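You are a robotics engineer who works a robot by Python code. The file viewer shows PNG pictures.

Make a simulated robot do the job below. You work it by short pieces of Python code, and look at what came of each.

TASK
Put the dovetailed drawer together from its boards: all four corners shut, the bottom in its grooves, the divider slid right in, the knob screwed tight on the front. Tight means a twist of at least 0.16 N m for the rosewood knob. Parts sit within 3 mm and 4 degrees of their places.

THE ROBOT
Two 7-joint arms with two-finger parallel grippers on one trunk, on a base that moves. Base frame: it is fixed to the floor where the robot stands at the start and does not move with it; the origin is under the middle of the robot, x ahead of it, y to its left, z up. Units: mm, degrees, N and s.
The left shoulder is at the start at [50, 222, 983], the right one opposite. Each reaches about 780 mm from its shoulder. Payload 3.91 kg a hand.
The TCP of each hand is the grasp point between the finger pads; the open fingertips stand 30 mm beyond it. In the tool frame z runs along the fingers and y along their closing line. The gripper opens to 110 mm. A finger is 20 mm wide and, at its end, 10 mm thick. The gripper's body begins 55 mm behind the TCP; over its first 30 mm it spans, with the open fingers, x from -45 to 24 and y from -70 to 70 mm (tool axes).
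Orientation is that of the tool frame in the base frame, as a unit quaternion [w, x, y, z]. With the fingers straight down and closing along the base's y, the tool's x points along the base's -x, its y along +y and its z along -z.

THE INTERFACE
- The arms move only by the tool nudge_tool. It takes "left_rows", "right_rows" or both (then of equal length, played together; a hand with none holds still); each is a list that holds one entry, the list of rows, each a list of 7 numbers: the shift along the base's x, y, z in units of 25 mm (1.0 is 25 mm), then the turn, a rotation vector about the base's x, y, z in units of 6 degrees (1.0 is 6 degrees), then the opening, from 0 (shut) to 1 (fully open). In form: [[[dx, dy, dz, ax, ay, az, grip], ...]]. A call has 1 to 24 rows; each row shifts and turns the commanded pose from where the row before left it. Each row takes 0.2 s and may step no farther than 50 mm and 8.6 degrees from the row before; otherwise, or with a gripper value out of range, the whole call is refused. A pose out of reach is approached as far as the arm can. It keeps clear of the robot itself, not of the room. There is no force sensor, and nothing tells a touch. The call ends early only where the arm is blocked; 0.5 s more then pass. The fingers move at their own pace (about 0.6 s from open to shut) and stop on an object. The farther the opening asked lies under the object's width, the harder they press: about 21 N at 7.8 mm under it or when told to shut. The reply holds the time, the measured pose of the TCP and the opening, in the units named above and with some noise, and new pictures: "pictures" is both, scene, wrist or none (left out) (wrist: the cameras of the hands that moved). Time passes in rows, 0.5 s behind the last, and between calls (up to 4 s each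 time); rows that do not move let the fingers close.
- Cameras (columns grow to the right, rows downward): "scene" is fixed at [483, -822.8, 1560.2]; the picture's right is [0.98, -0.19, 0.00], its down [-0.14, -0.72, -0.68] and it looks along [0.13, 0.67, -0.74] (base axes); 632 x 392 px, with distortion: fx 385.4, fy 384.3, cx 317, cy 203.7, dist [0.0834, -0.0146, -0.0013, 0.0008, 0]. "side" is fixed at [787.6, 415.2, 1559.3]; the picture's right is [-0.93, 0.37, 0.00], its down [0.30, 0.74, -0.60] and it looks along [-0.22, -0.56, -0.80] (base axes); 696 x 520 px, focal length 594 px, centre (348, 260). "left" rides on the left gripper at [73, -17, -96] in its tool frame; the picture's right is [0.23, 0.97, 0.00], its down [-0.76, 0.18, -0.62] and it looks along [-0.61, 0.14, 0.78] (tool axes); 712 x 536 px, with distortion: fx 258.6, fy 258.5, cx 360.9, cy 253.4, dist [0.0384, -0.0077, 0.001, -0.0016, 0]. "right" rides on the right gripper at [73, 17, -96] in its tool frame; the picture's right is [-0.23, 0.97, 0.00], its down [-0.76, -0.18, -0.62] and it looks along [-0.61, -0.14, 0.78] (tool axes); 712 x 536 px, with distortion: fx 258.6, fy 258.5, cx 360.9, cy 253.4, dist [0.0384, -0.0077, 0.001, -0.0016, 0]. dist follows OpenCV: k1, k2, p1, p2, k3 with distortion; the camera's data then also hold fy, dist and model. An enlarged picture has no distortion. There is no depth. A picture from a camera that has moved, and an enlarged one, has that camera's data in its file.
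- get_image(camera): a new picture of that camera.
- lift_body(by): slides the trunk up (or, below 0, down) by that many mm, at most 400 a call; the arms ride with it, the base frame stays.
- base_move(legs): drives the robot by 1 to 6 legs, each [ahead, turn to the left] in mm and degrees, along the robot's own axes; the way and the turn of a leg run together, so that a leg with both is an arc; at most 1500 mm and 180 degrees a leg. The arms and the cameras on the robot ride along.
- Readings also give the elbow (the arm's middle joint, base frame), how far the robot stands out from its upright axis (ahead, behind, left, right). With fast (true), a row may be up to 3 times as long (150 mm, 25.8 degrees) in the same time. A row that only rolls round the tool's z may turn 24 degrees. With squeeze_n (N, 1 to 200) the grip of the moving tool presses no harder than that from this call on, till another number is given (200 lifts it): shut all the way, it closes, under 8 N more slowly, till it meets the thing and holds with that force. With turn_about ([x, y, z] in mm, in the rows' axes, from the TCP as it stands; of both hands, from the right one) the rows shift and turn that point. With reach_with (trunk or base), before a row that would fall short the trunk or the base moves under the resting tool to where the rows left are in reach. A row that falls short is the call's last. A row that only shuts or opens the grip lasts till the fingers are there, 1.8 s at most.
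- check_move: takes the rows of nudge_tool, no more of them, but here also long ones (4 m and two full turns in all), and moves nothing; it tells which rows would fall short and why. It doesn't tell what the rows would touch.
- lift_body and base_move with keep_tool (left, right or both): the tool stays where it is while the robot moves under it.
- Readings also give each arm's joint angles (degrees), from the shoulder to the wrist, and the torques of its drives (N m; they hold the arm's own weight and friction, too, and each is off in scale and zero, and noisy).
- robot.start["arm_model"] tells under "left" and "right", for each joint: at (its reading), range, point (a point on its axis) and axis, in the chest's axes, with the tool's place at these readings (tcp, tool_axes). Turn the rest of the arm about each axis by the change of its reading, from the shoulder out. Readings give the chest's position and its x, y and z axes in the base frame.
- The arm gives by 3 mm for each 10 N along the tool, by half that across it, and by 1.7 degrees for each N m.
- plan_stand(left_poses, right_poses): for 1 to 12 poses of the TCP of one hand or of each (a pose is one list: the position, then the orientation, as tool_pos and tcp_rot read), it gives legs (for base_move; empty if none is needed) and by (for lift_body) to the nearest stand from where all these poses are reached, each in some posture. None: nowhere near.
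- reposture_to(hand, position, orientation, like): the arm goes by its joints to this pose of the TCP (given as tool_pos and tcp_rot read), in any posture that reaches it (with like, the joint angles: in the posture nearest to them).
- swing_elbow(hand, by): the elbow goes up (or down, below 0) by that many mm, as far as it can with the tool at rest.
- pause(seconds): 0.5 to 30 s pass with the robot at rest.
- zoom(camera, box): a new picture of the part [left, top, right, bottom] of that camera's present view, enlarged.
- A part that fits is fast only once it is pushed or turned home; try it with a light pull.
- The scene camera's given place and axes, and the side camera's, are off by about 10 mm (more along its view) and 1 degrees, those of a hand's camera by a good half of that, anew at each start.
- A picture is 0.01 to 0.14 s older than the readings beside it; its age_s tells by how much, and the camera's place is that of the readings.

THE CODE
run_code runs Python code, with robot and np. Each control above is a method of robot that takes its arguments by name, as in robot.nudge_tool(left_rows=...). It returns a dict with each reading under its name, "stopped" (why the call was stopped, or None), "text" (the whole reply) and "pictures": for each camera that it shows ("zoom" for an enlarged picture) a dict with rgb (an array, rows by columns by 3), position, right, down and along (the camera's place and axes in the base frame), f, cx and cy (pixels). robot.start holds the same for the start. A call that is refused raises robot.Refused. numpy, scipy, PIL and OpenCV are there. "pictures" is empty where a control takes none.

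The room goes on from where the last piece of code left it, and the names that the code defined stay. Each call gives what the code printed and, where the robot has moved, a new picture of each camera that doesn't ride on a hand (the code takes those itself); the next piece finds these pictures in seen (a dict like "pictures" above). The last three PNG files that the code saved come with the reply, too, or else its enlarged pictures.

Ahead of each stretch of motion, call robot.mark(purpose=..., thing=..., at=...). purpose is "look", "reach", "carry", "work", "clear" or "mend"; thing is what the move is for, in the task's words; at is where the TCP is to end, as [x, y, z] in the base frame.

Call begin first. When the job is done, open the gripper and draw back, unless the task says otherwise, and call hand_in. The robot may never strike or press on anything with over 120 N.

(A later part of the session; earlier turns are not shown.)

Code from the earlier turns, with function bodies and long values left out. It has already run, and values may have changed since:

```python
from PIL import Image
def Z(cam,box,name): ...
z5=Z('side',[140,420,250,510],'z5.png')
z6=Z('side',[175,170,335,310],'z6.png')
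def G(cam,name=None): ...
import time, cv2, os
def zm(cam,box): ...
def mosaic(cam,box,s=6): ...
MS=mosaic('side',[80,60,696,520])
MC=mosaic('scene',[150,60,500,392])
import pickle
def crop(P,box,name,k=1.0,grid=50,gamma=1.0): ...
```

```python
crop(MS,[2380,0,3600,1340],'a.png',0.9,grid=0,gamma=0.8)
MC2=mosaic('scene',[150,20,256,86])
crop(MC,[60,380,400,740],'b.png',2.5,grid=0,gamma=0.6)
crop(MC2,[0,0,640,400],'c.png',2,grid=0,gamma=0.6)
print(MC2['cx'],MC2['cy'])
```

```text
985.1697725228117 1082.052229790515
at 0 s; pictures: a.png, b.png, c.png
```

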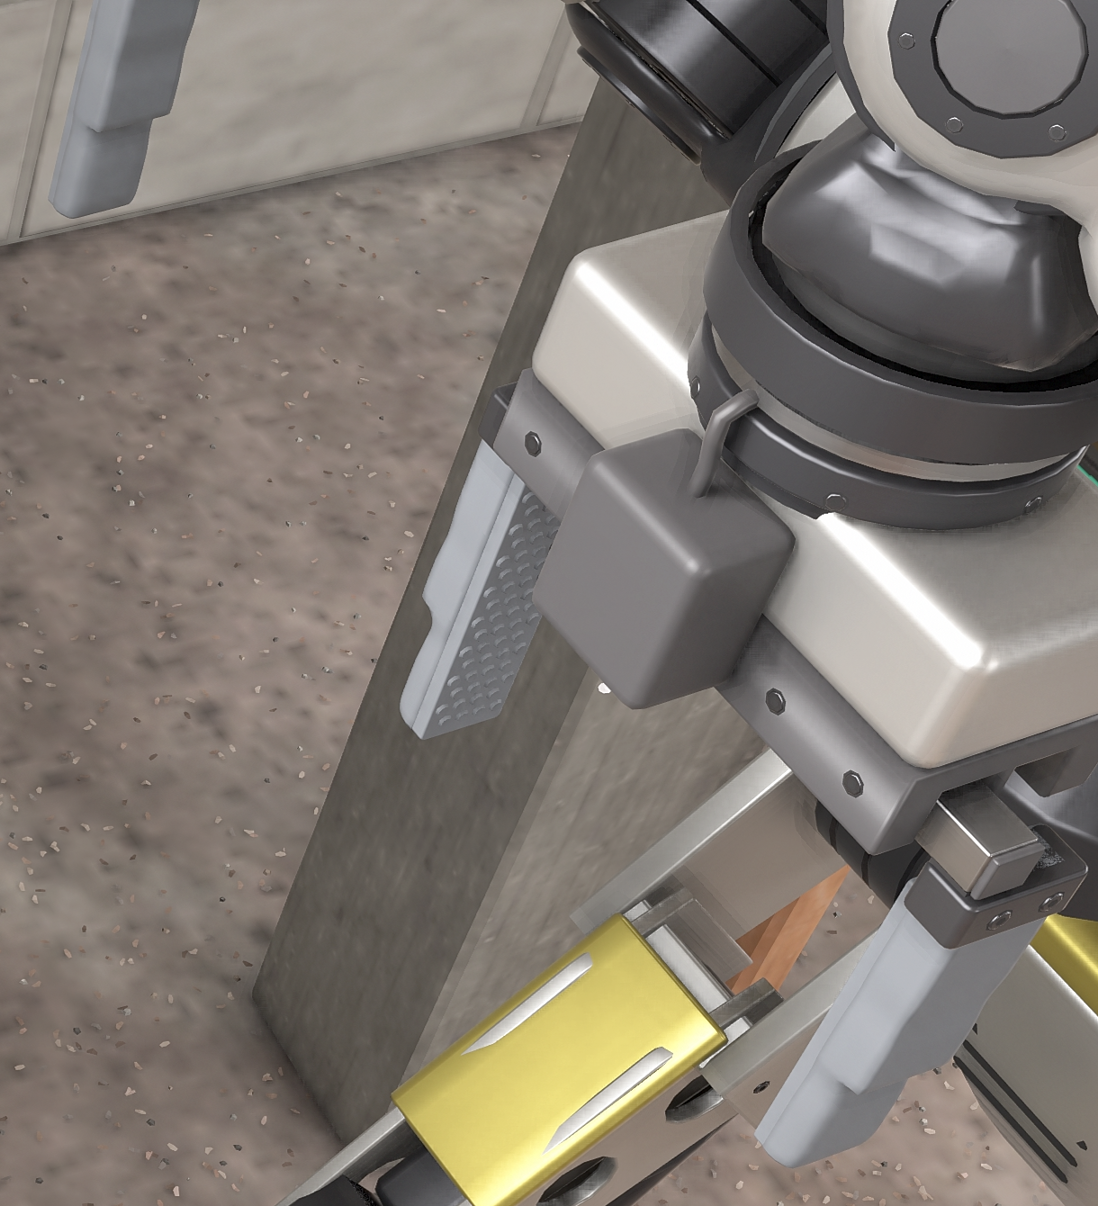

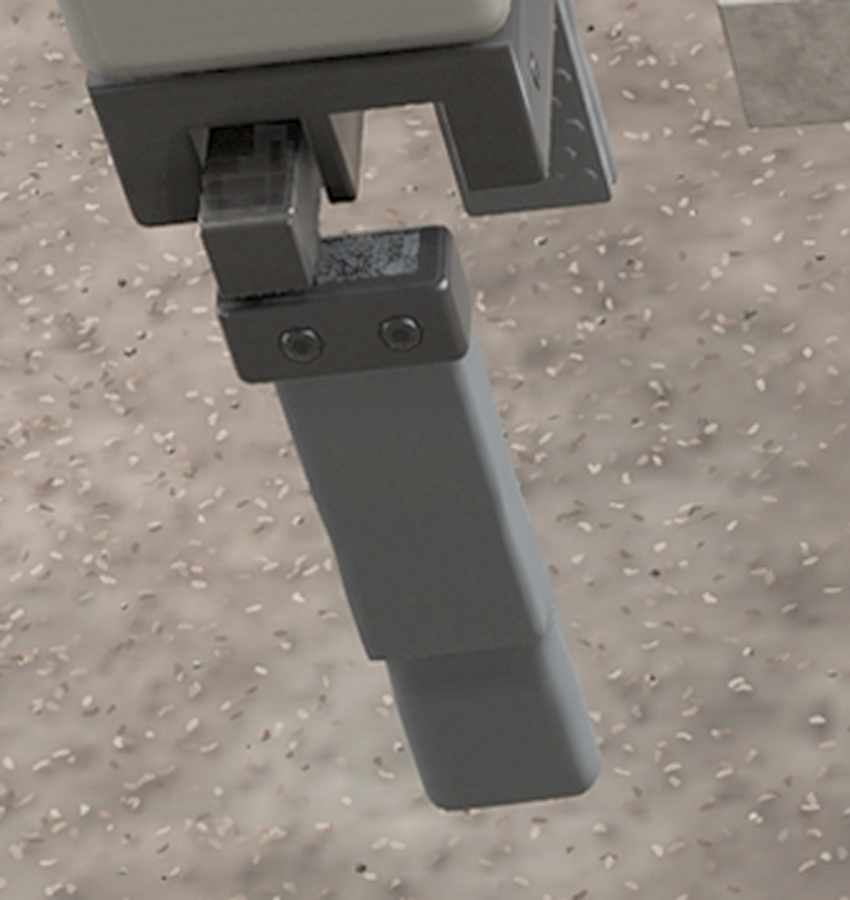

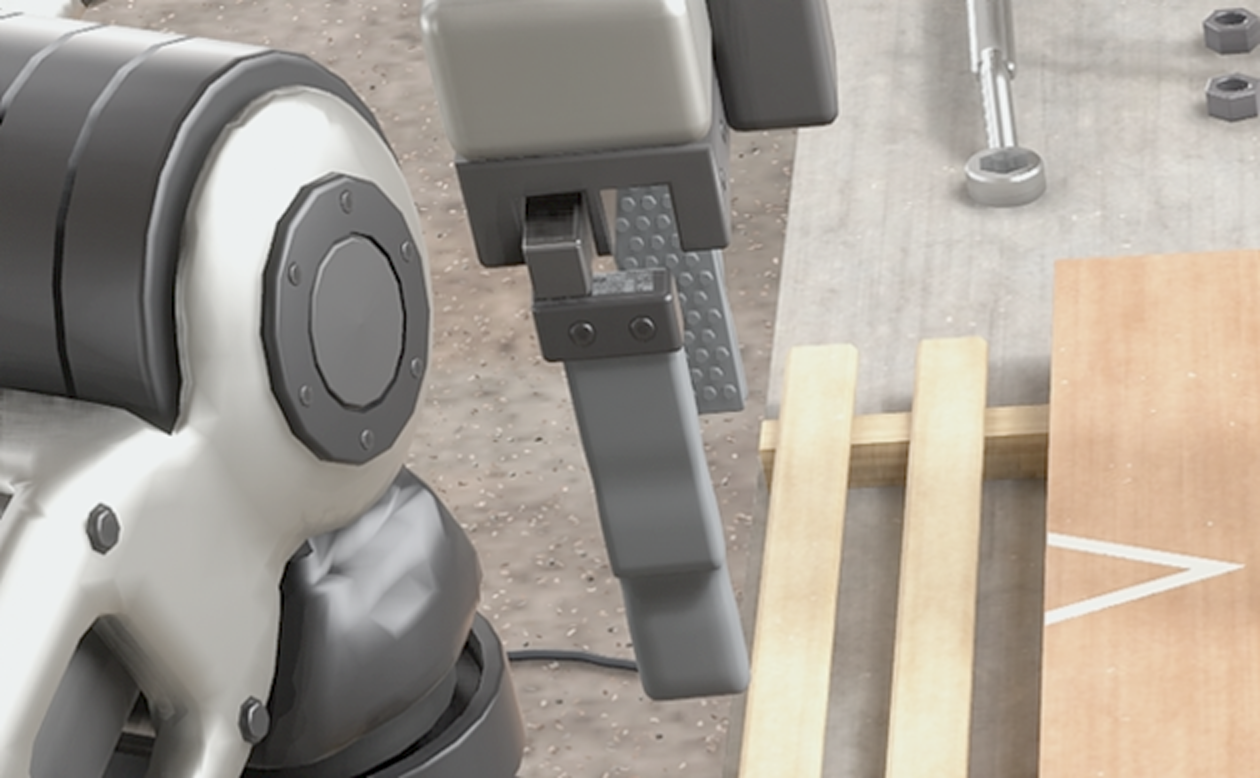

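```python
from scipy.spatial.transform import Rotation as Ro
from scipy.optimize import least_squares
np.set_printoptions(precision=2,suppress=True,linewidth=170)
for i in range(3):
    r=robot.get_image(camera='left'); print(r.keys(), r['text'][:400]); print(r['pictures']['left']['position'],r['pictures']['left']['along']*1000)
def camR(P): 
    R=np.array([P['right'],P['down'],P['along']],float); u,s,vt=np.linalg.svd(R); return u@vt
def nrm(P,o,k,p):
    u=o[0]+p[0]/k; v=o[1]+p[1]/k
    return np.array([(u-P['cx'])/P['f'],(v-P['cy'])/P['f']])
A_s=[(44,175),(79,162),(56,121),(159,89),(168,134),(220,117),(197,76),(298,44),(308,89),(345,79),(85,141),(110,133),(244,487),(483,405),(263,536),(504,452),(326,959),(367,944),(379,1008),(499,963),(468,906),(528,883),(542,945),(660,901),(626,846),(665,831),(390,963),(417,953)]
A_c=[(768,771),(720,777),(747,826),(602,846),(598,793),(523,801),(549,854),(401,871),(400,817),(348,823),(711,800),(675,804),(561,443),(260,477),(542,399),(246,432),(539,89),(493,93),(490,53),(363,65),(385,105),(318,111),(317,71),(190,85),(211,123),(166,129),(475,79),(443,82)]
B_s=[(86,167),(130,155),(115,115),(244,88),(240,132),(307,117),(290,77),(417,50),(414,94),(459,86),(143,135),(174,129),(224,469),(524,401),(233,514),(533,446),(182,905),(233,894),(229,953),(375,917),(355,864),(431,845),(429,904),(574,866),(552,815),(604,802),(251,912),(287,903)]
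B_c=[(739,847),(696,851),(734,912),(603,930),(591,866),(527,873),(561,933),(435,949),(422,886),(376,891),(693,879),(664,882),(482,470),(222,497),(456,422),(204,450),(388,85),(350,88),(341,44),(233,54),(259,97),(204,102),(195,59),(88,69),(113,113),(76,116),(330,72),(306,74)]
F_s=[(337,461),(319,597),(394,577),(450,591),(251,507),(178,524),(471,415),(220,314),(338,255),(433,211),(113,237),(230,177),(104,197),(259,158),(311,144),(459,107),(197,858),(367,810),(422,795),(590,747)]
F_c=[(495,466),(486,342),(405,349),(339,328),(586,437),(665,431),(346,490),(672,636),(543,681),(435,712),(831,738),(702,786),(857,787),(670,805),(609,811),(420,829),(555,137),(388,154),(330,158),(162,170)]
K_s=[(149,343),(160,377),(174,425),(190,475),(215,558),(906,186),(920,220),(940,264),(961,311),(995,392)]
K_c=[(1084,462),(1066,405),(1048,326),(1028,249),(995,122),(230,572),(226,512),(213,432),(201,352),(186,219)]
S_s=[(974,45),(995,93),(1134,410),(1157,463)]
S_c=[(117,822),(106,720),(49,168),(40,86)]
groups={'A':([nrm(MS,(1100,1400),1,p) for p in A_s],[nrm(MC,(900,400),2.5,p) for p in A_c]),
'B':([nrm(MS,(100,570),1.4,p) for p in B_s],[nrm(MC,(1540,920),1.7,p) for p in B_c]),
'F':([nrm(MS,(220,1250),1.4,p) for p in F_s],[nrm(MC,(1410,600),3,p) for p in F_c]),
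'K':([nrm(MS,(740,200),1.8,p) for p in K_s],[nrm(MC,(900,1460),2,p) for p in K_c]),
'S':([nrm(MS,(740,200),1.8,p) for p in S_s],[nrm(MC,(900,1460),2,p) for p in S_c])}
Lp=np.array(robot.start['left_tool_pos']); Rp=np.array(robot.start['right_tool_pos'])
known=[('side',nrm(MS,(2380,0),.9,(422,740)),Lp+[10,-55,-30]),('side',nrm(MS,(2380,0),.9,(499,717)),Lp+[-10,-55,-30]),('side',nrm(MS,(2380,0),.9,(755,1140)),Lp+[10,55,-30]),('side',nrm(MS,(2380,0),.9,(49,203)),Rp+[10,55,-30]),
('scene',nrm(MC,(60,380),2.5,(468,215)),Rp+[-10,55,-30]),('scene',nrm(MC,(60,380),2.5,(610,201)),Rp+[10,55,-30]),('scene',nrm(MC,(60,380),2.5,(514,804)),Rp+[0,-64,-30]),
('scene',nrm(MC2,(0,0),2,(742,410)),Lp+[10,55,-30]),('scene',nrm(MC2,(0,0),2,(696,697)),Lp+[0,-64,-30])]
C0={'side':(camR(MS),MS['position']),'scene':(camR(MC),MC['position'])}
def cams(x):
    return {c:(C0[c][0]@Ro.from_rotvec(np.radians(x[6*i:6*i+3])).as_matrix(),C0[c][1]+x[6*i+3:6*i+6]) for i,c in enumerate(['side','scene'])}
def onz(C,n,z):
    n=np.atleast_2d(n); d=np.c_[n,np.ones(len(n))]@C[0]; return C[1]+d*((z-C[1][2])/d[:,2])[:,None]
def res(x):
    C=cams(x); r=[]
    for g,z in zip('ABFKS',[x[12],x[12],x[12],x[12],x[13]]):
        a=onz(C['side'],np.array(groups[g][0]),z); b=onz(C['scene'],np.array(groups[g][1]),z); r+=list((a-b)[:,:2].ravel()/0.4)
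    for c,n,X in known:
        q=C[c][0]@(X-C[c][1]); r+=list((q[:2]-n*q[2])/1.2)
    for i in range(2): r+=list(x[6*i:6*i+3]/0.8)+list(x[6*i+3:6*i+6]/10)
    return np.array(r)
x0=np.zeros(14); x0[12:]=760
s=least_squares(res,x0,loss='soft_l1'); print(s.x); print(np.sqrt(np.diag(np.linalg.inv(s.jac.T@s.jac)))); print(res(s.x)[-30:], np.std(res(s.x)[:-30])*0.4)
CAL=cams(s.x); xcal=s.x
for g in 'ABFKS':
    z=s.x[13] if g=='S' else s.x[12]
    print(g); print(np.c_[onz(CAL['side'],np.array(groups[g][0]),z)[:,:2],onz(CAL['scene'],np.array(groups[g][1]),z)[:,:2]])
```

```text
dict_keys(['stopped', 'text', 'taken', 'pictures']) taken
[ 312.   106.  1188.3] [ 607.8  142.9 -781. ]
dict_keys(['stopped', 'text', 'taken', 'pictures']) taken
[ 312.   106.  1188.3] [ 607.8  142.9 -781. ]
dict_keys(['stopped', 'text', 'taken', 'pictures']) taken
[ 312.   106.  1188.3] [ 607.8  142.9 -781. ]
[  0.31  -0.4   -0.08   0.34  -2.19  -4.55  -0.03  -0.16  -0.36   1.78   8.47 -16.09 793.45 793.46]
[0.03 0.05 0.16 2.48 2.22 2.4  0.03 0.06 0.16 2.41 3.68 2.42 1.28 1.3 ]
[ 0.77  0.68  1.32  0.3  -0.36 -0.93 -0.42 -0.54 -0.13  0.48  0.53  0.2  -0.04 -0.87  0.54  0.35 -0.07  0.1   0.39 -0.5  -0.1   0.03 -0.22 -0.45 -0.03 -0.2  -0.44  0.18
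  0.85 -1.61] 0.2938030407897316
A
[[719.54 -61.93 719.72 -61.99]
 [710.29 -62.35 710.51 -61.94]
 [712.03 -76.02 712.37 -75.59]
 [684.91 -75.59 684.77 -75.85]
 [687.02 -62.   687.14 -61.98]
 [673.24 -61.98 672.94 -61.53]
 [674.69 -75.78 674.69 -76.13]
 [647.53 -75.53 646.95 -75.53]
 [649.78 -61.72 649.58 -61.55]
 [640.01 -61.11 639.78 -61.36]
 [707.03 -67.69 707.42 -67.64]
 [700.48 -67.64 700.58 -67.46]
 [701.23  37.13 701.85  36.59]
 [641.23  37.79 641.36  37.4 ]
 [701.23  50.59 701.01  50.38]
 [641.15  51.14 641.08  51.24]
 [721.45 149.3  721.93 149.08]
 [712.1  149.49 712.08 149.51]
 [714.53 163.41 714.34 163.19]
 [687.11 163.85 686.94 164.03]
 [688.77 149.74 688.84 149.63]
 [674.72 149.8  674.56 150.2 ]
 [677.02 163.63 676.94 163.77]
 [649.49 164.12 649.59 163.92]
 [651.58 150.03 651.68 150.28]
 [642.26 150.06 642.03 150.  ]
 [708.94 155.19 709.34 154.93]
 [702.76 155.3  702.46 155.15]]
B
[[ 902.92 -469.95  902.88 -470.18]
 [ 893.57 -470.23  893.52 -469.41]
 [ 894.8  -484.    894.92 -484.04]
 [ 867.39 -482.3   866.23 -482.95]
 [ 870.37 -468.73  870.18 -468.7 ]
 [ 856.09 -468.12  856.24 -467.79]
 [ 857.48 -482.13  857.34 -482.02]
 [ 830.1  -480.58  830.08 -480.7 ]
 [ 833.18 -466.84  833.29 -466.65]
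 [ 823.59 -465.77  823.33 -466.  ]
 [ 890.05 -475.47  889.94 -475.39]
 [ 883.53 -474.9   883.64 -474.94]
 [ 888.96 -370.17  889.21 -370.71]
 [ 828.21 -366.68  828.23 -366.94]
 [ 889.18 -357.    888.83 -357.2 ]
 [ 828.88 -353.38  828.95 -354.06]
 [ 913.95 -259.25  913.84 -259.35]
 [ 904.48 -258.36  904.22 -258.56]
 [ 907.4  -244.35  907.63 -244.68]
 [ 880.16 -242.83  879.89 -242.89]
 [ 881.52 -257.13  881.   -257.21]
 [ 867.09 -256.43  867.06 -256.27]
 [ 870.01 -242.18  869.98 -242.71]
 [ 842.43 -241.2   842.66 -240.98]
 [ 843.95 -255.25  843.76 -255.53]
 [ 833.93 -254.76  834.48 -254.79]
 [ 901.96 -252.72  901.37 -252.79]
 [ 895.22 -252.38  895.26 -252.32]]
F
[[ 877.84 -123.13  878.04 -122.82]
 [ 885.95  -96.63  886.07  -96.58]
 [ 873.03  -95.83  873.18  -95.79]
 [ 864.51  -89.44  864.66  -89.43]
 [ 893.71 -119.23  893.93 -119.36]
 [ 906.26 -120.46  906.3  -120.31]
 [ 853.79 -123.94  853.96 -123.62]
 [ 891.71 -162.03  891.61 -161.81]
 [ 869.42 -167.05  869.46 -167.11]
 [ 851.34 -170.38  851.57 -170.2 ]
 [ 907.   -186.15  907.1  -185.77]
 [ 884.72 -191.73  884.94 -191.42]
 [ 907.09 -195.74  907.15 -195.72]
 [ 878.97 -194.07  878.98 -194.14]
 [ 869.42 -193.71  869.81 -193.65]
 [ 842.15 -192.03  841.52 -192.02]
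 [ 914.31  -53.89  913.18  -53.6 ]
 [ 886.06  -52.35  885.57  -52.58]
 [ 876.86  -51.75  876.16  -51.8 ]
 [ 848.43  -50.31  848.93  -49.63]]
K
[[ 683.42 -531.95  683.8  -531.71]
 [ 683.87 -522.08  683.83 -521.87]
 [ 684.76 -508.4   685.02 -508.15]
 [ 685.43 -494.25  685.79 -494.39]
 [ 686.79 -471.32  687.1  -470.96]
 [ 542.   -524.29  541.56 -524.22]
 [ 542.65 -514.01  542.73 -514.39]
 [ 543.17 -500.74  543.08 -500.78]
 [ 543.78 -486.78  543.6  -486.87]
 [ 545.17 -463.29  545.33 -463.14]]
S
[[ 516.99 -559.31  516.85 -559.71]
 [ 517.9  -544.19  517.77 -543.9 ]
 [ 523.53 -449.52  523.67 -449.69]
 [ 524.46 -434.54  524.54 -434.28]]
at 0 s; pictures: none, as the robot has not moved
```

```python
crop(MC,[1330,360,1520,530],'a.png',5,grid=0,gamma=0.55)
crop(MC,[1490,1340,1920,1850],'b.png',2,grid=0,gamma=0.8)
crop(MS,[360,270,760,720],'c.png',2.2,grid=0,gamma=0.8)
def ray(cam,P,u,v):
    d=np.array([(u-P['cx'])/P['f'],(v-P['cy'])/P['f'],1])@CAL[cam][0]; return CAL[cam][1],d/np.linalg.norm(d)
def tri(rays):
    A=np.zeros((3,3)); b=np.zeros(3)
    for o,d in rays:
        M=np.eye(3)-np.outer(d,d); A+=M; b+=M@o
    X=np.linalg.solve(A,b); return X,[round(float(np.linalg.norm(np.cross(X-o,d))),2) for o,d in rays]
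def pz(cam,P,u,v,z):
    o,d=ray(cam,P,u,v); return o+d*(z-o[2])/d[2]
for n,(u,v) in {'tbl near -y':(444,40),'tbl near +y':(824,856),'bench2 corner':(1117,771),'tbl wall -y':(15,122)}.items(): print(n,pz('side',MS,u*3,v*3,779.5))
for n,(u,v) in {'tbl near +y':(365,183),'tbl near':(420,980),'wall +y':(753,155),'wall':(1040,770),'bench2 corner':(175,191)}.items(): print(n,pz('scene',MC,u*2,v*2,779.5))
print('bench2 corner',tri([ray('side',MS,1117*3,771*3),ray('scene',MC,175*2,191*2)]))
print('board2 corner',tri([ray('side',MS,1046*3,880*3),ray('scene',MC,265*2,129*2)]))
print('sill corner',pz('scene',MC,1022*2,418*2,900),pz('scene',MC,1022*2,418*2,1000),pz('scene',MC,1022*2,418*2,1100))
```

```text
tbl near -y [ 476.03 -627.42  779.5 ]
tbl near +y [529.25 268.3  779.5 ]
bench2 corner [319.88 292.11 779.5 ]
tbl wall -y [ 919.63 -656.04  779.5 ]
tbl near +y [528.51 268.01 779.5 ]
tbl near [ 476.56 -574.8   779.5 ]
wall +y [970.98 240.68 779.5 ]
wall [ 925.19 -514.85  779.5 ]
bench2 corner [320.06 291.6  779.5 ]
bench2 corner (array([319.88, 292.06, 779.26]), [0.13, 0.13])
board2 corner (array([426.1 , 336.6 , 817.69]), [0.57, 0.57])
sill corner [ 982.5  -294.71  900.  ] [ 905.23 -375.38 1000.  ] [ 827.95 -456.06 1100.  ]
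at 0 s; pictures: a.png, b.png, c.png
```

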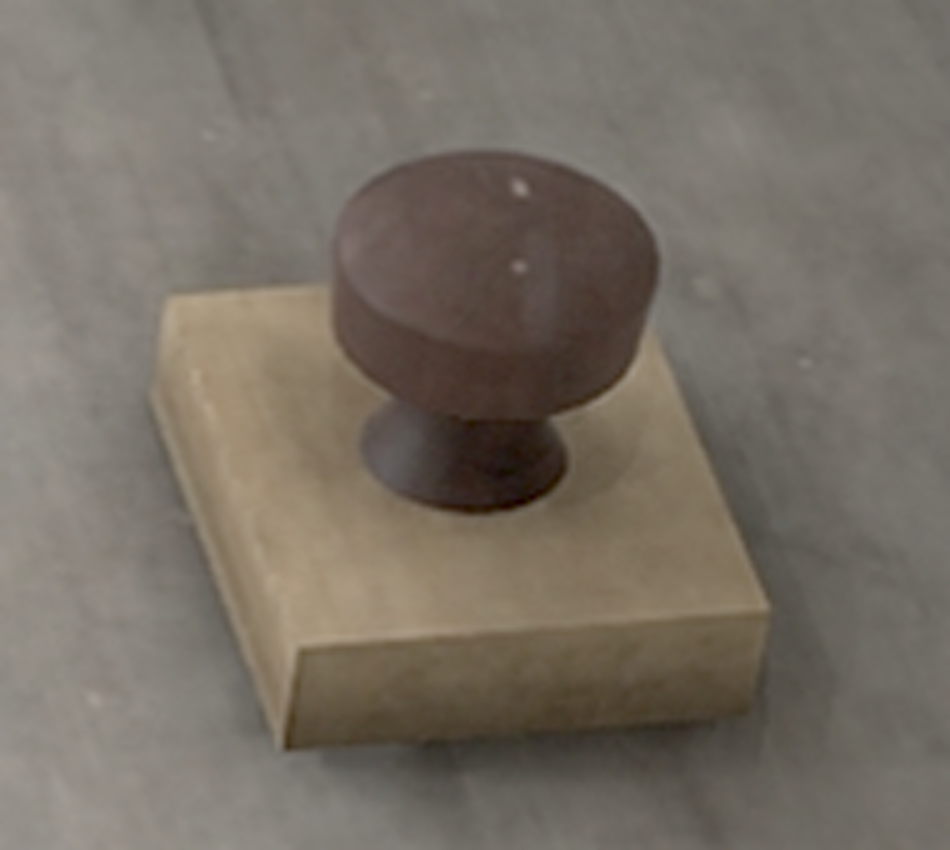

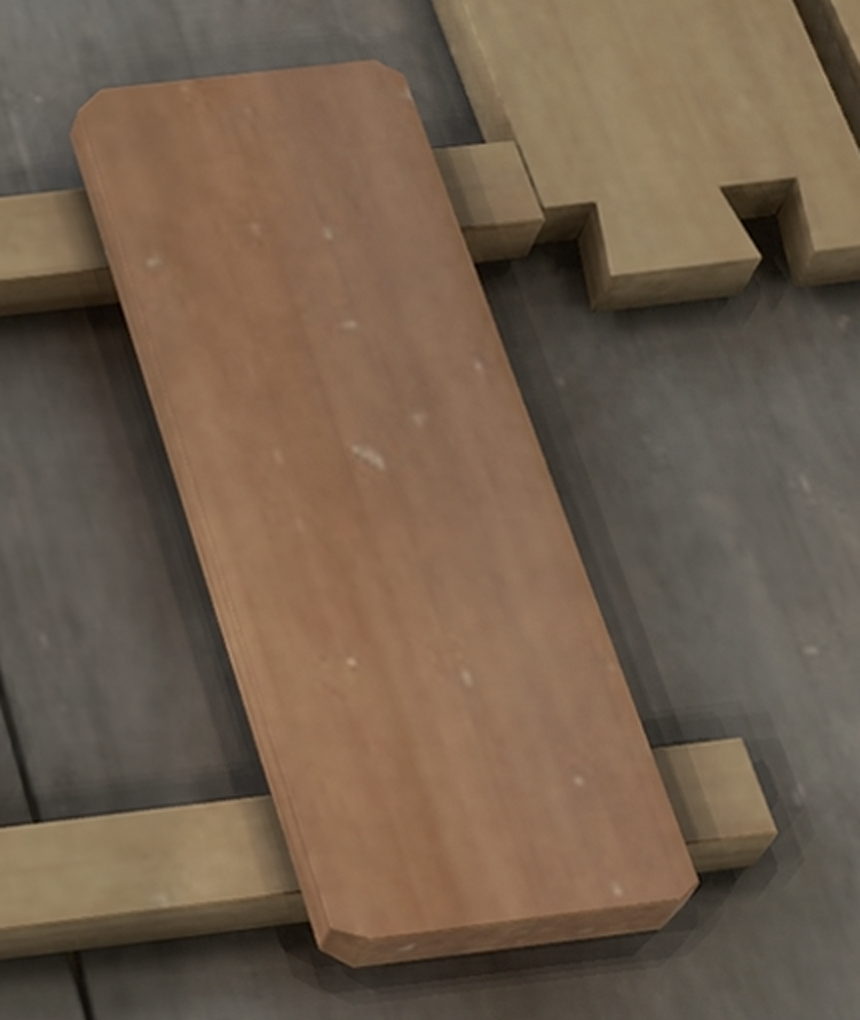

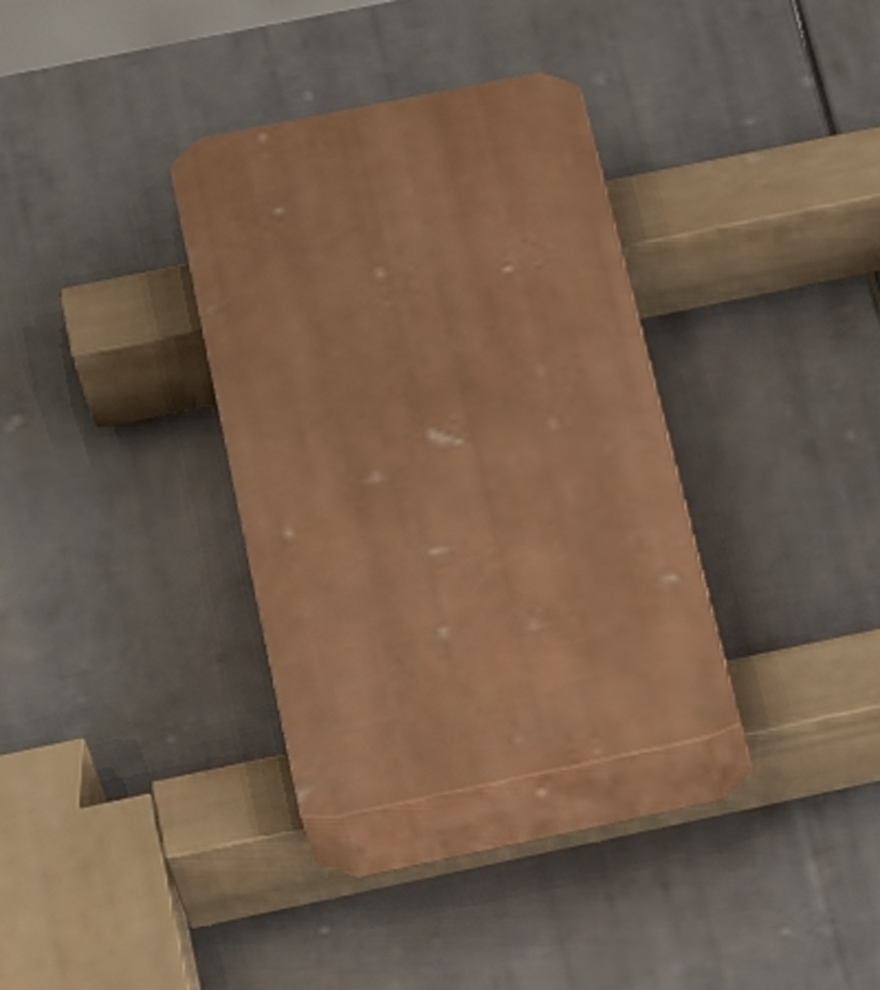

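```python
za=zm('scene',[440,130,600,260]); Image.fromarray(za['rgb']).resize((1264,778),Image.LANCZOS).save('a.png')
zb=zm('side',[0,40,180,175]); Image.fromarray(zb['rgb']).resize((1392,1040),Image.LANCZOS).save('b.png')
zc=zm('side',[0,300,295,520]); Image.fromarray(zc['rgb']).save('c.png')
```

```text
at 0 s; pictures: a.png, b.png, c.png
```

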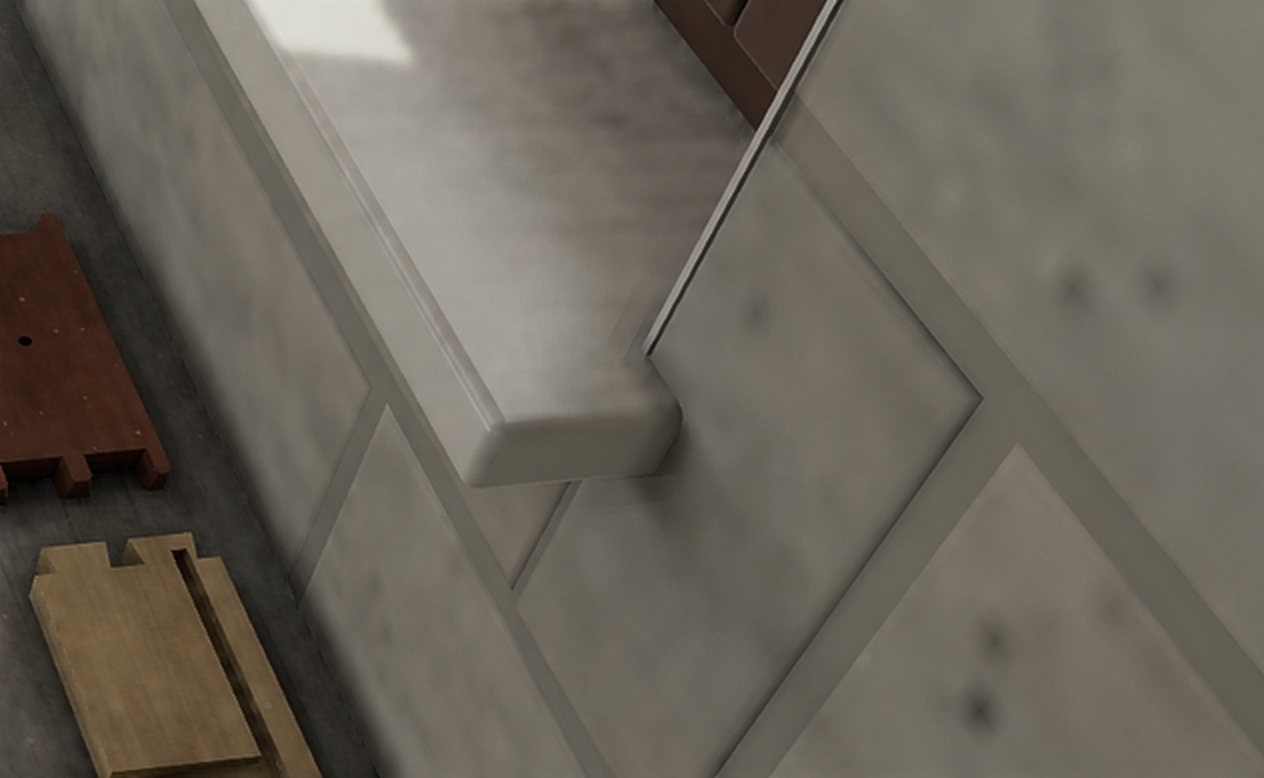

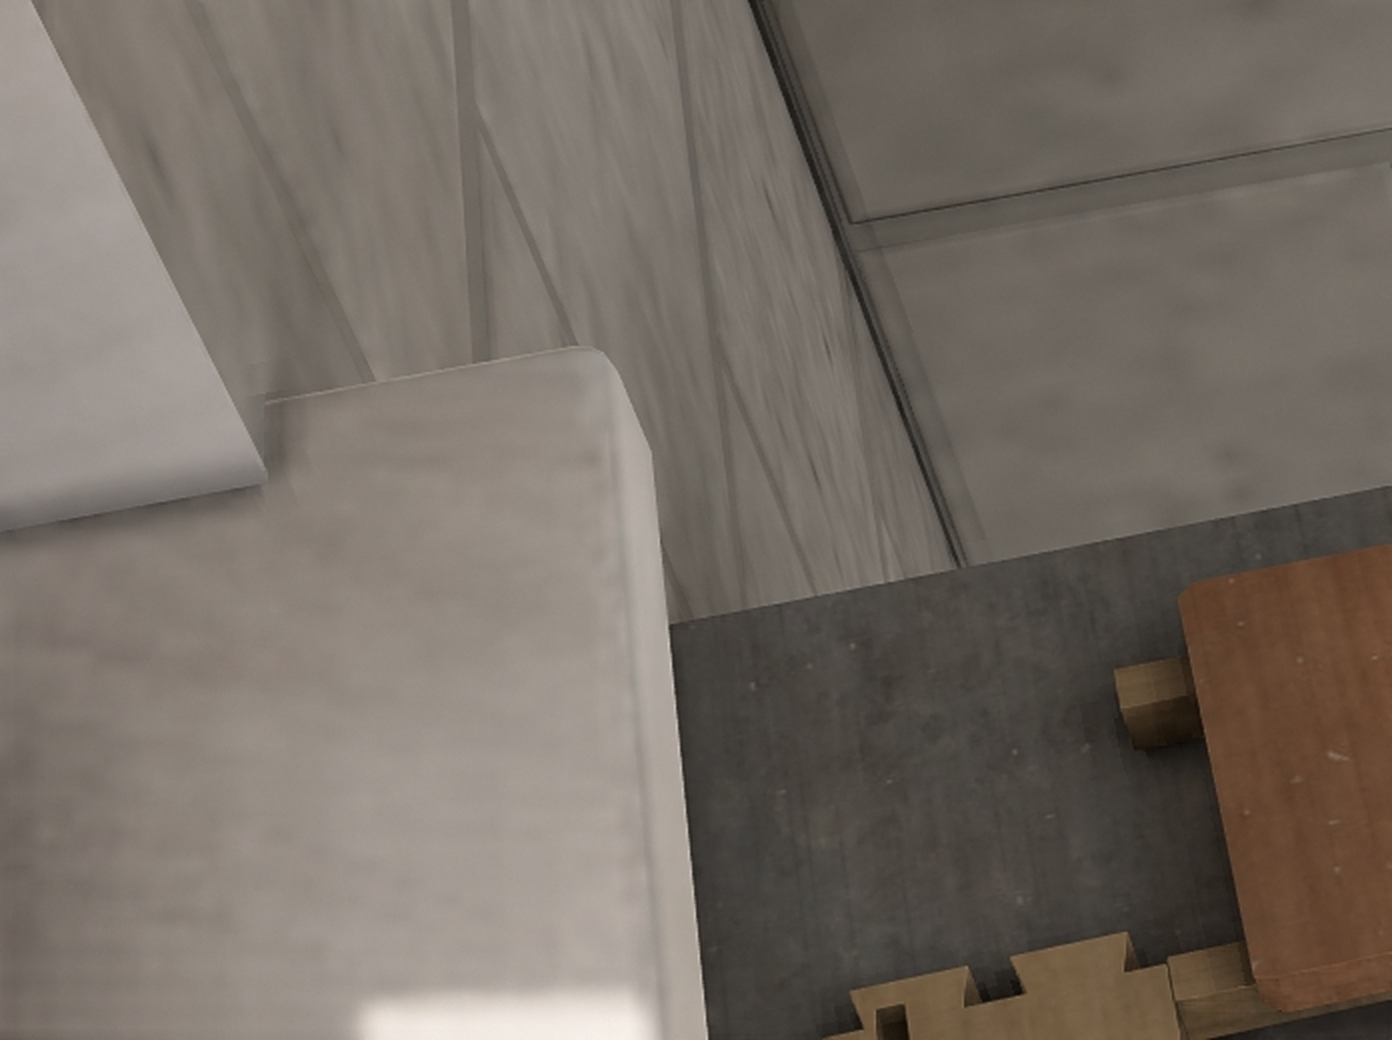

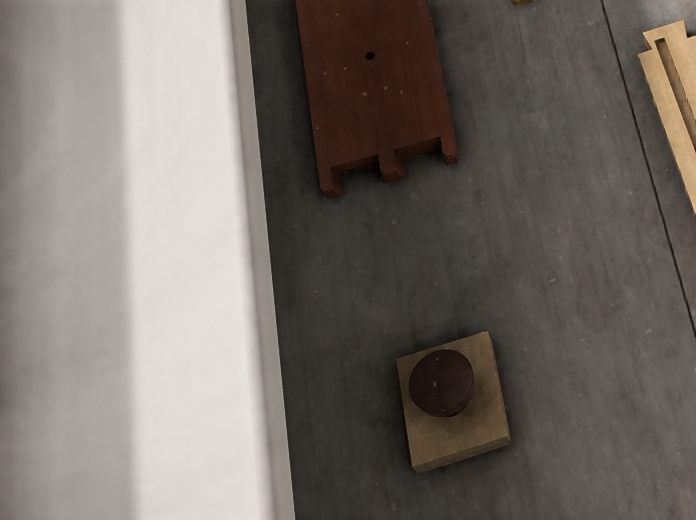

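```python
print('sill top corner',tri([ray('scene',za,497/2,422/2),ray('side',zb,603/2,346/2)]))
print('sill low corner',tri([ray('scene',za,468/2,488/2),ray('side',zb,652/2,450/2)]))
print('sill wall',tri([ray('scene',za,680/2,405/2),ray('side',zb,266/2,402/2)]))
print('reveal',tri([ray('scene',za,645/2,355/2),ray('side',zb,266/2,482/2)]))
print('sill edge', pz('side',zc,296,519,975),pz('side',zc,246,0,975))
def T2(ps,pc,os_,ks,oc,kc): return tri([ray('side',MS,os_[0]+ps[0]/ks,os_[1]+ps[1]/ks),ray('scene',MC,oc[0]+pc[0]/kc,oc[1]+pc[1]/kc)])
print('divider')
for ps,pc in [((444,437),(368,457)),((669,577),(153,262)),((507,268),(351,662)),((379,273),(466,677)),((443,632),(328,234)),((278,211),(579,780)),((263,137),(616,889))]: print(T2(ps,pc,(360,270),2.2,(1490,1340),2))
for pc in [(100,90),(376,60),(403,74),(80,110),(327,922),(369,935),(666,897),(699,882)]: print(pz('scene',MC,1490+pc[0]/2,1340+pc[1]/2,805.5))
for ps in [(171,167),(198,140),(540,72),(581,89),(741,722),(716,735),(338,817),(302,816)]: print('s',pz('side',MS,360+ps[0]/2.2,270+ps[1]/2.2,805.5))
print('knob')
def T3(ps,pc): return tri([ray('side',z5,*ps),ray('scene',MC,1330+pc[0]/5,360+pc[1]/5)])
for ps,pc in [((192,183),(768,606)),((415,115),(300,648)),((464,371),(168,296)),((293,184),(519,267)),((309,311),(519,188))]: print(T3(ps,pc))
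print('bottom')
for ps,pc in [((122,114),(757,612)),((430,46),(565,628)),((552,395),(528,422)),((206,484),(692,408))]: print(tri([ray('side',z6,*ps),ray('scene',MC,pc[0]*2,pc[1]*2)]))
print('knee R',tri([ray('side',MS,845*3,490*3),ray('scene',MC,105*2,690*2)]),'knee L',tri([ray('side',MS,965*3,670*3),ray('scene',MC,110*2,515*2)]))
za=zm('scene',[0,0,230,392]); Image.fromarray(za['rgb']).resize((1264,778),Image.LANCZOS).save('a.png')
crop(MS,[640,700,1420,1480],'b.png',1.4,grid=0)
crop(MC,[1030,790,1540,1290],'c.png',2,grid=0)
```

```text
sill top corner (array([ 880.89, -399.22, 1029.46]), [1.26, 1.26])
sill low corner (array([ 879.8 , -402.2 , 1003.22]), [0.59, 0.59])
sill wall (array([ 939.51, -402.96, 1029.9 ]), [0.39, 0.39])
reveal (array([ 941.45, -380.33, 1028.66]), [0.3, 0.3])
sill edge [922.7  205.01 975.  ] [907.3  -49.99 975.  ]
divider
(array([ 770.49, -509.96,  805.7 ]), [0.02, 0.02])
(array([ 747.13, -469.18,  805.69]), [0.0, 0.0])
(array([ 754.46, -543.12,  805.81]), [0.01, 0.01])
(array([ 771.99, -548.86,  805.76]), [0.02, 0.02])
(array([ 778.99, -469.58,  805.65]), [0.05, 0.05])
(array([ 783.12, -568.13,  805.78]), [0.12, 0.12])
(array([ 781.89, -585.59,  805.87]), [0.05, 0.05])
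[ 749.39 -435.35  805.5 ]
[ 800.2  -438.53  805.5 ]
[ 803.9  -442.08  805.5 ]
[ 744.54 -438.53  805.5 ]
[ 735.25 -582.15  805.5 ]
[ 741.   -585.25  805.5 ]
[ 789.33 -588.08  805.5 ]
[ 795.45 -586.81  805.5 ]
s [ 795.75 -584.13  805.5 ]
s [ 790.91 -588.86  805.5 ]
s [ 740.58 -586.04  805.5 ]
s [ 735.74 -579.89  805.5 ]
s [ 744.36 -436.58  805.5 ]
s [ 748.15 -435.28  805.5 ]
s [ 799.83 -438.14  805.5 ]
s [ 804.37 -440.13  805.5 ]
knob
(array([900.63,  76.31, 793.84]), [0.04, 0.04])
(array([850.98,  79.07, 793.36]), [0.29, 0.29])
(array([854.47, 138.79, 793.52]), [0.3, 0.3])
(array([876.2 ,  97.91, 824.24]), [0.14, 0.14])
(array([882.35, 121.69, 815.71]), [2.61, 2.61])
bottom
(array([ 770.01, -356.6 ,  785.95]), [0.04, 0.04])
(array([ 620.27, -344.86,  787.45]), [0.23, 0.23])
(array([ 634.84, -126.53,  785.21]), [0.01, 0.01])
(array([ 784.38, -136.34,  784.99]), [0.2, 0.2])
knee R (array([ 190.84, -128.4 ,  454.17]), [7.44, 7.44]) knee L (array([190.22, 104.21, 460.52]), [10.36, 10.36])
at 0 s; pictures: a.png, b.png, c.png
```

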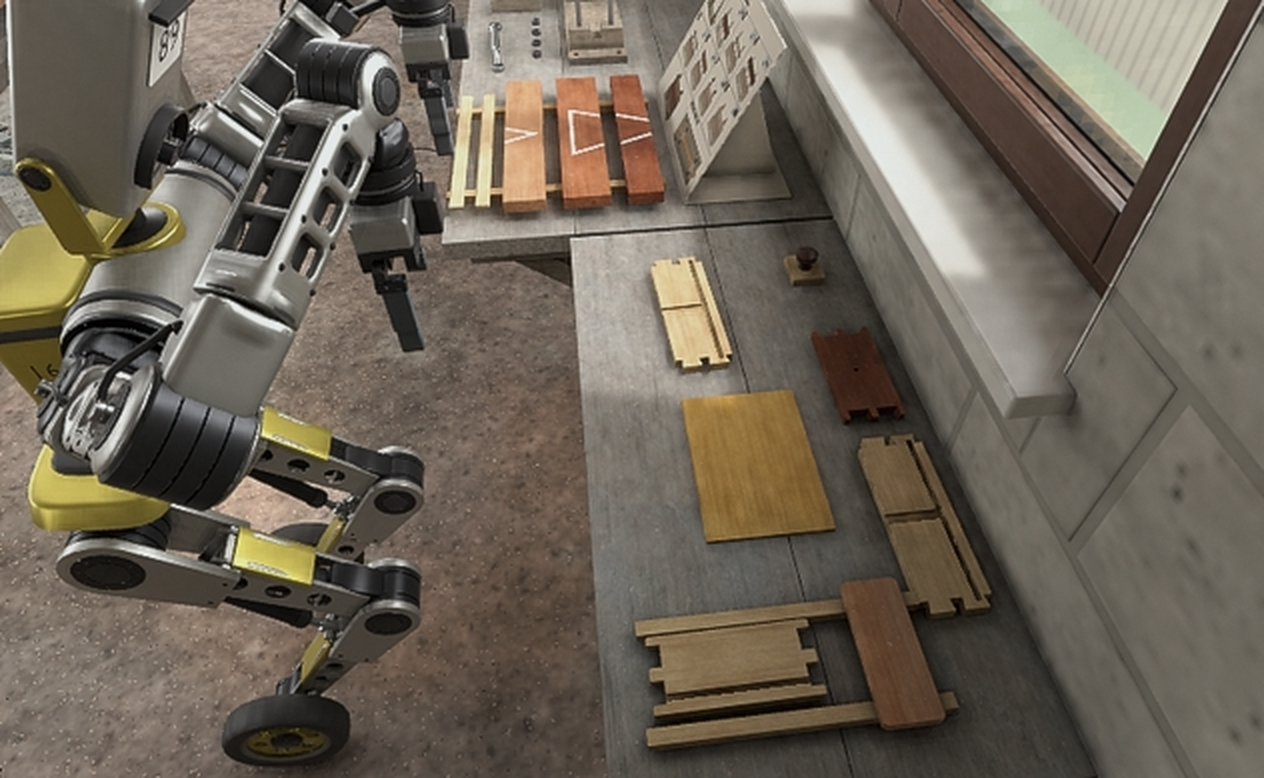

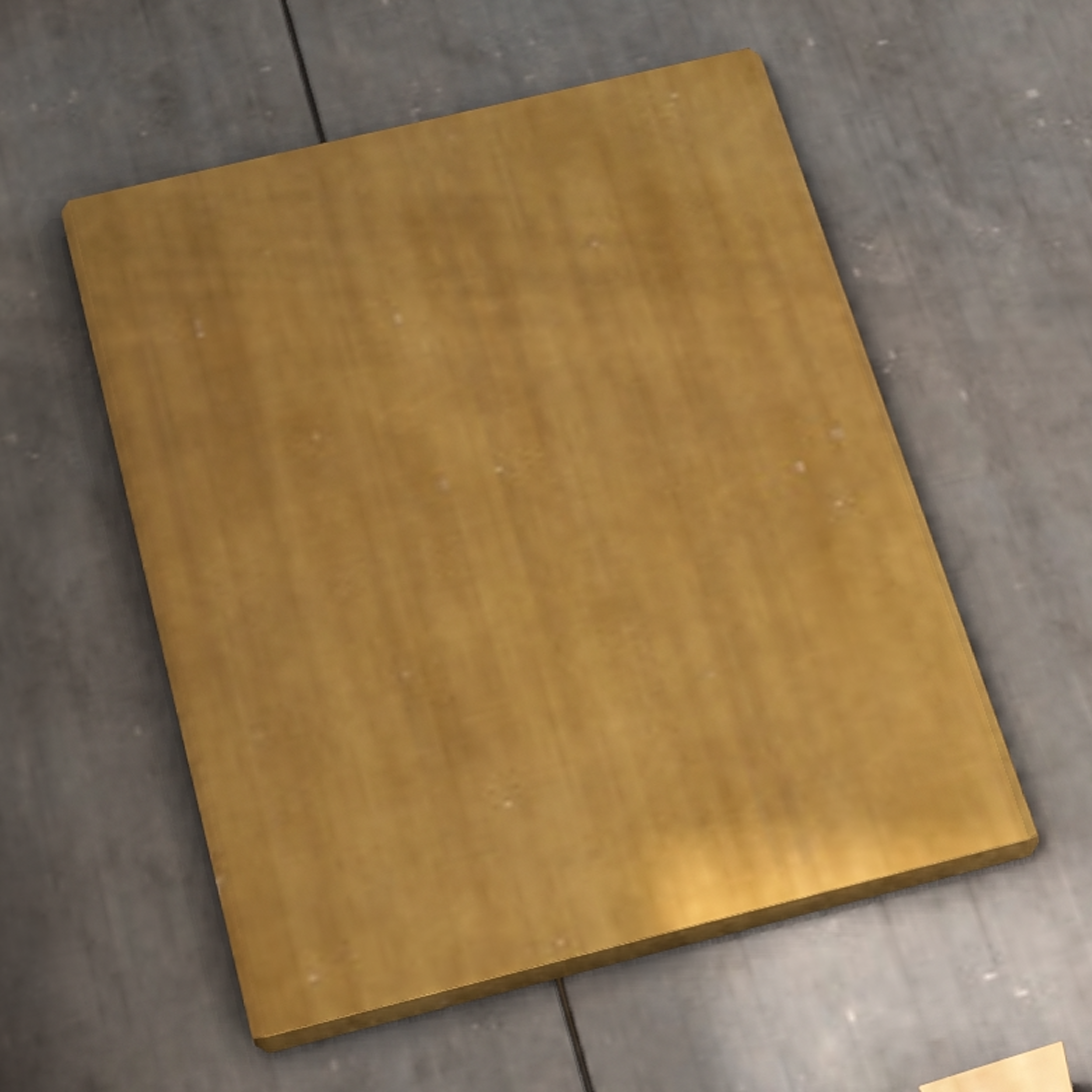

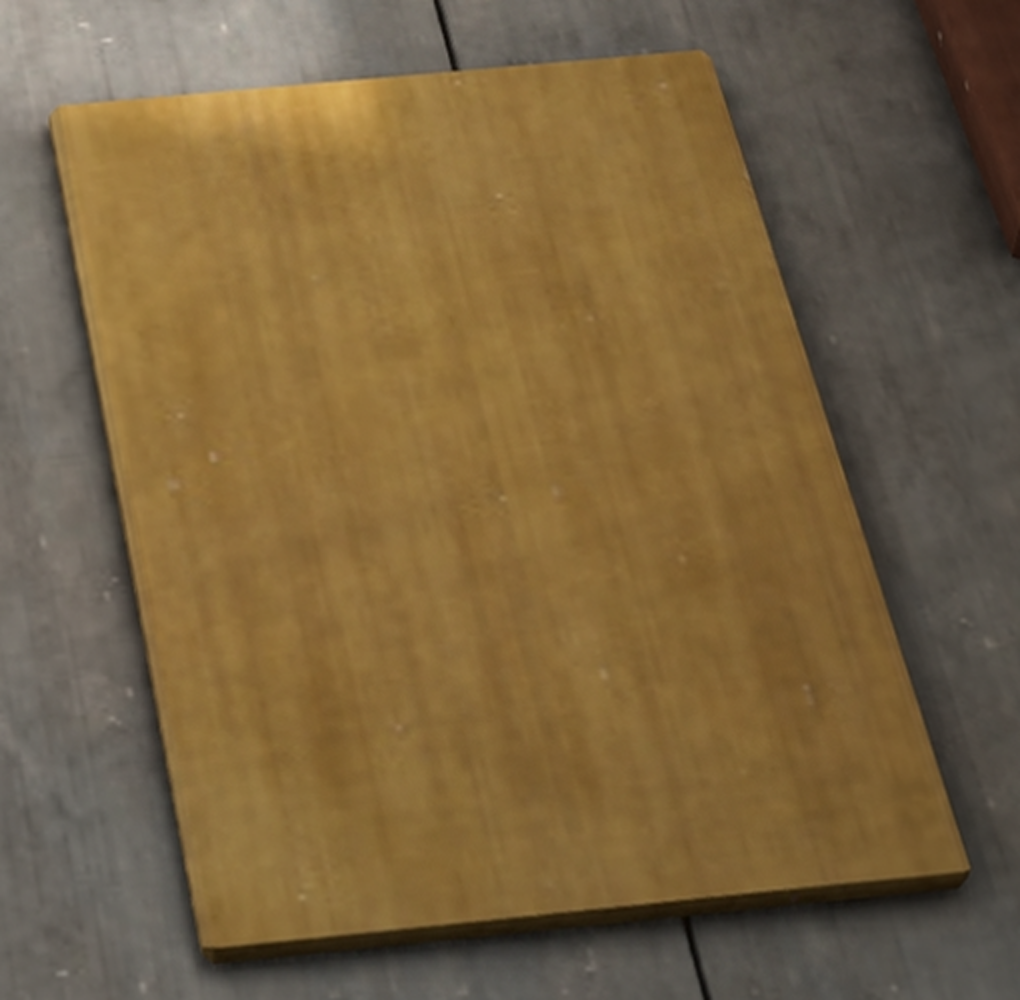

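```python
print('post',pz('side',MS,2380+252/.9,992/.9,0),pz('side',MS,2380+345/.9,1143/.9,0))
print('floor wall',pz('side',MS,503*3,153*3,0),pz('side',MS,900*3,70*3,0))
def pplane(cam,P,u,v,n,c):
    o,d=ray(cam,P,u,v); n=np.array(n,float); return o+d*(c-n@o)/(n@d)
for nm,(u,v),y in [('pelvis front',(168,505),-100),('hip',(110,570),-150),('chest',(215,180),60),('head',(195,60),0),('knee front',(420,610),-130),('knee top',(390,560),-130)]:
    print(nm,pplane('scene',za,u/2,v/2,[0,1,0],y))
# left hand housing, side camera: points on the face at base x = Lp+24..
for nm,(u,v),x in [('rail +y low',(872,853),24),('rail +y up',(918,770),24),('rail -y low',(493,445),24),('rail -y up',(528,370),24),('hous -y top',(577,262),26),('hous +y top',(985,665),26),('box',(540,600),45),('box',(638,708),45),('box',(690,567),45),('carrier',(950,950),14)]:
    print(nm,pplane('side',MS,2380+u/.9,v/.9,[1,0,0],Lp[0]+x)-Lp)
zr=zm('right',[120,100,712,330]); Image.fromarray(zr['rgb']).resize((1424,1072),Image.LANCZOS).save('a.png')
zl=zm('left',[0,60,520,330]); Image.fromarray(zl['rgb']).resize((1424,1072),Image.LANCZOS).save('b.png')
```

```text
post [-237.28 -541.04   -0.  ] [-226.48 -419.13    0.  ]
floor wall [  173.5  -1286.09     0.  ] [ -696.76 -1226.25     0.  ]
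pelvis front [ -56.47 -100.    685.91]
hip [-143.28 -150.    628.82]
chest [ 122.47   60.   1058.72]
head [ 179.66    0.   1217.64]
knee front [ 201.25 -130.    362.74]
knee top [ 192.82 -130.    521.52]
rail +y low [24.   55.27 56.9 ]
rail +y up [24.   54.82 76.87]
rail -y low [ 24.   -55.01  56.65]
rail -y up [ 24.   -53.71  75.64]
hous -y top [ 26.   -50.46 102.99]
hous +y top [ 26.    56.84 103.66]
box [ 45.   -12.69  61.96]
box [45.   16.06 62.11]
box [45.   13.34 92.83]
carrier [14.   70.79 44.28]
at 0 s; pictures: a.png, b.png
```

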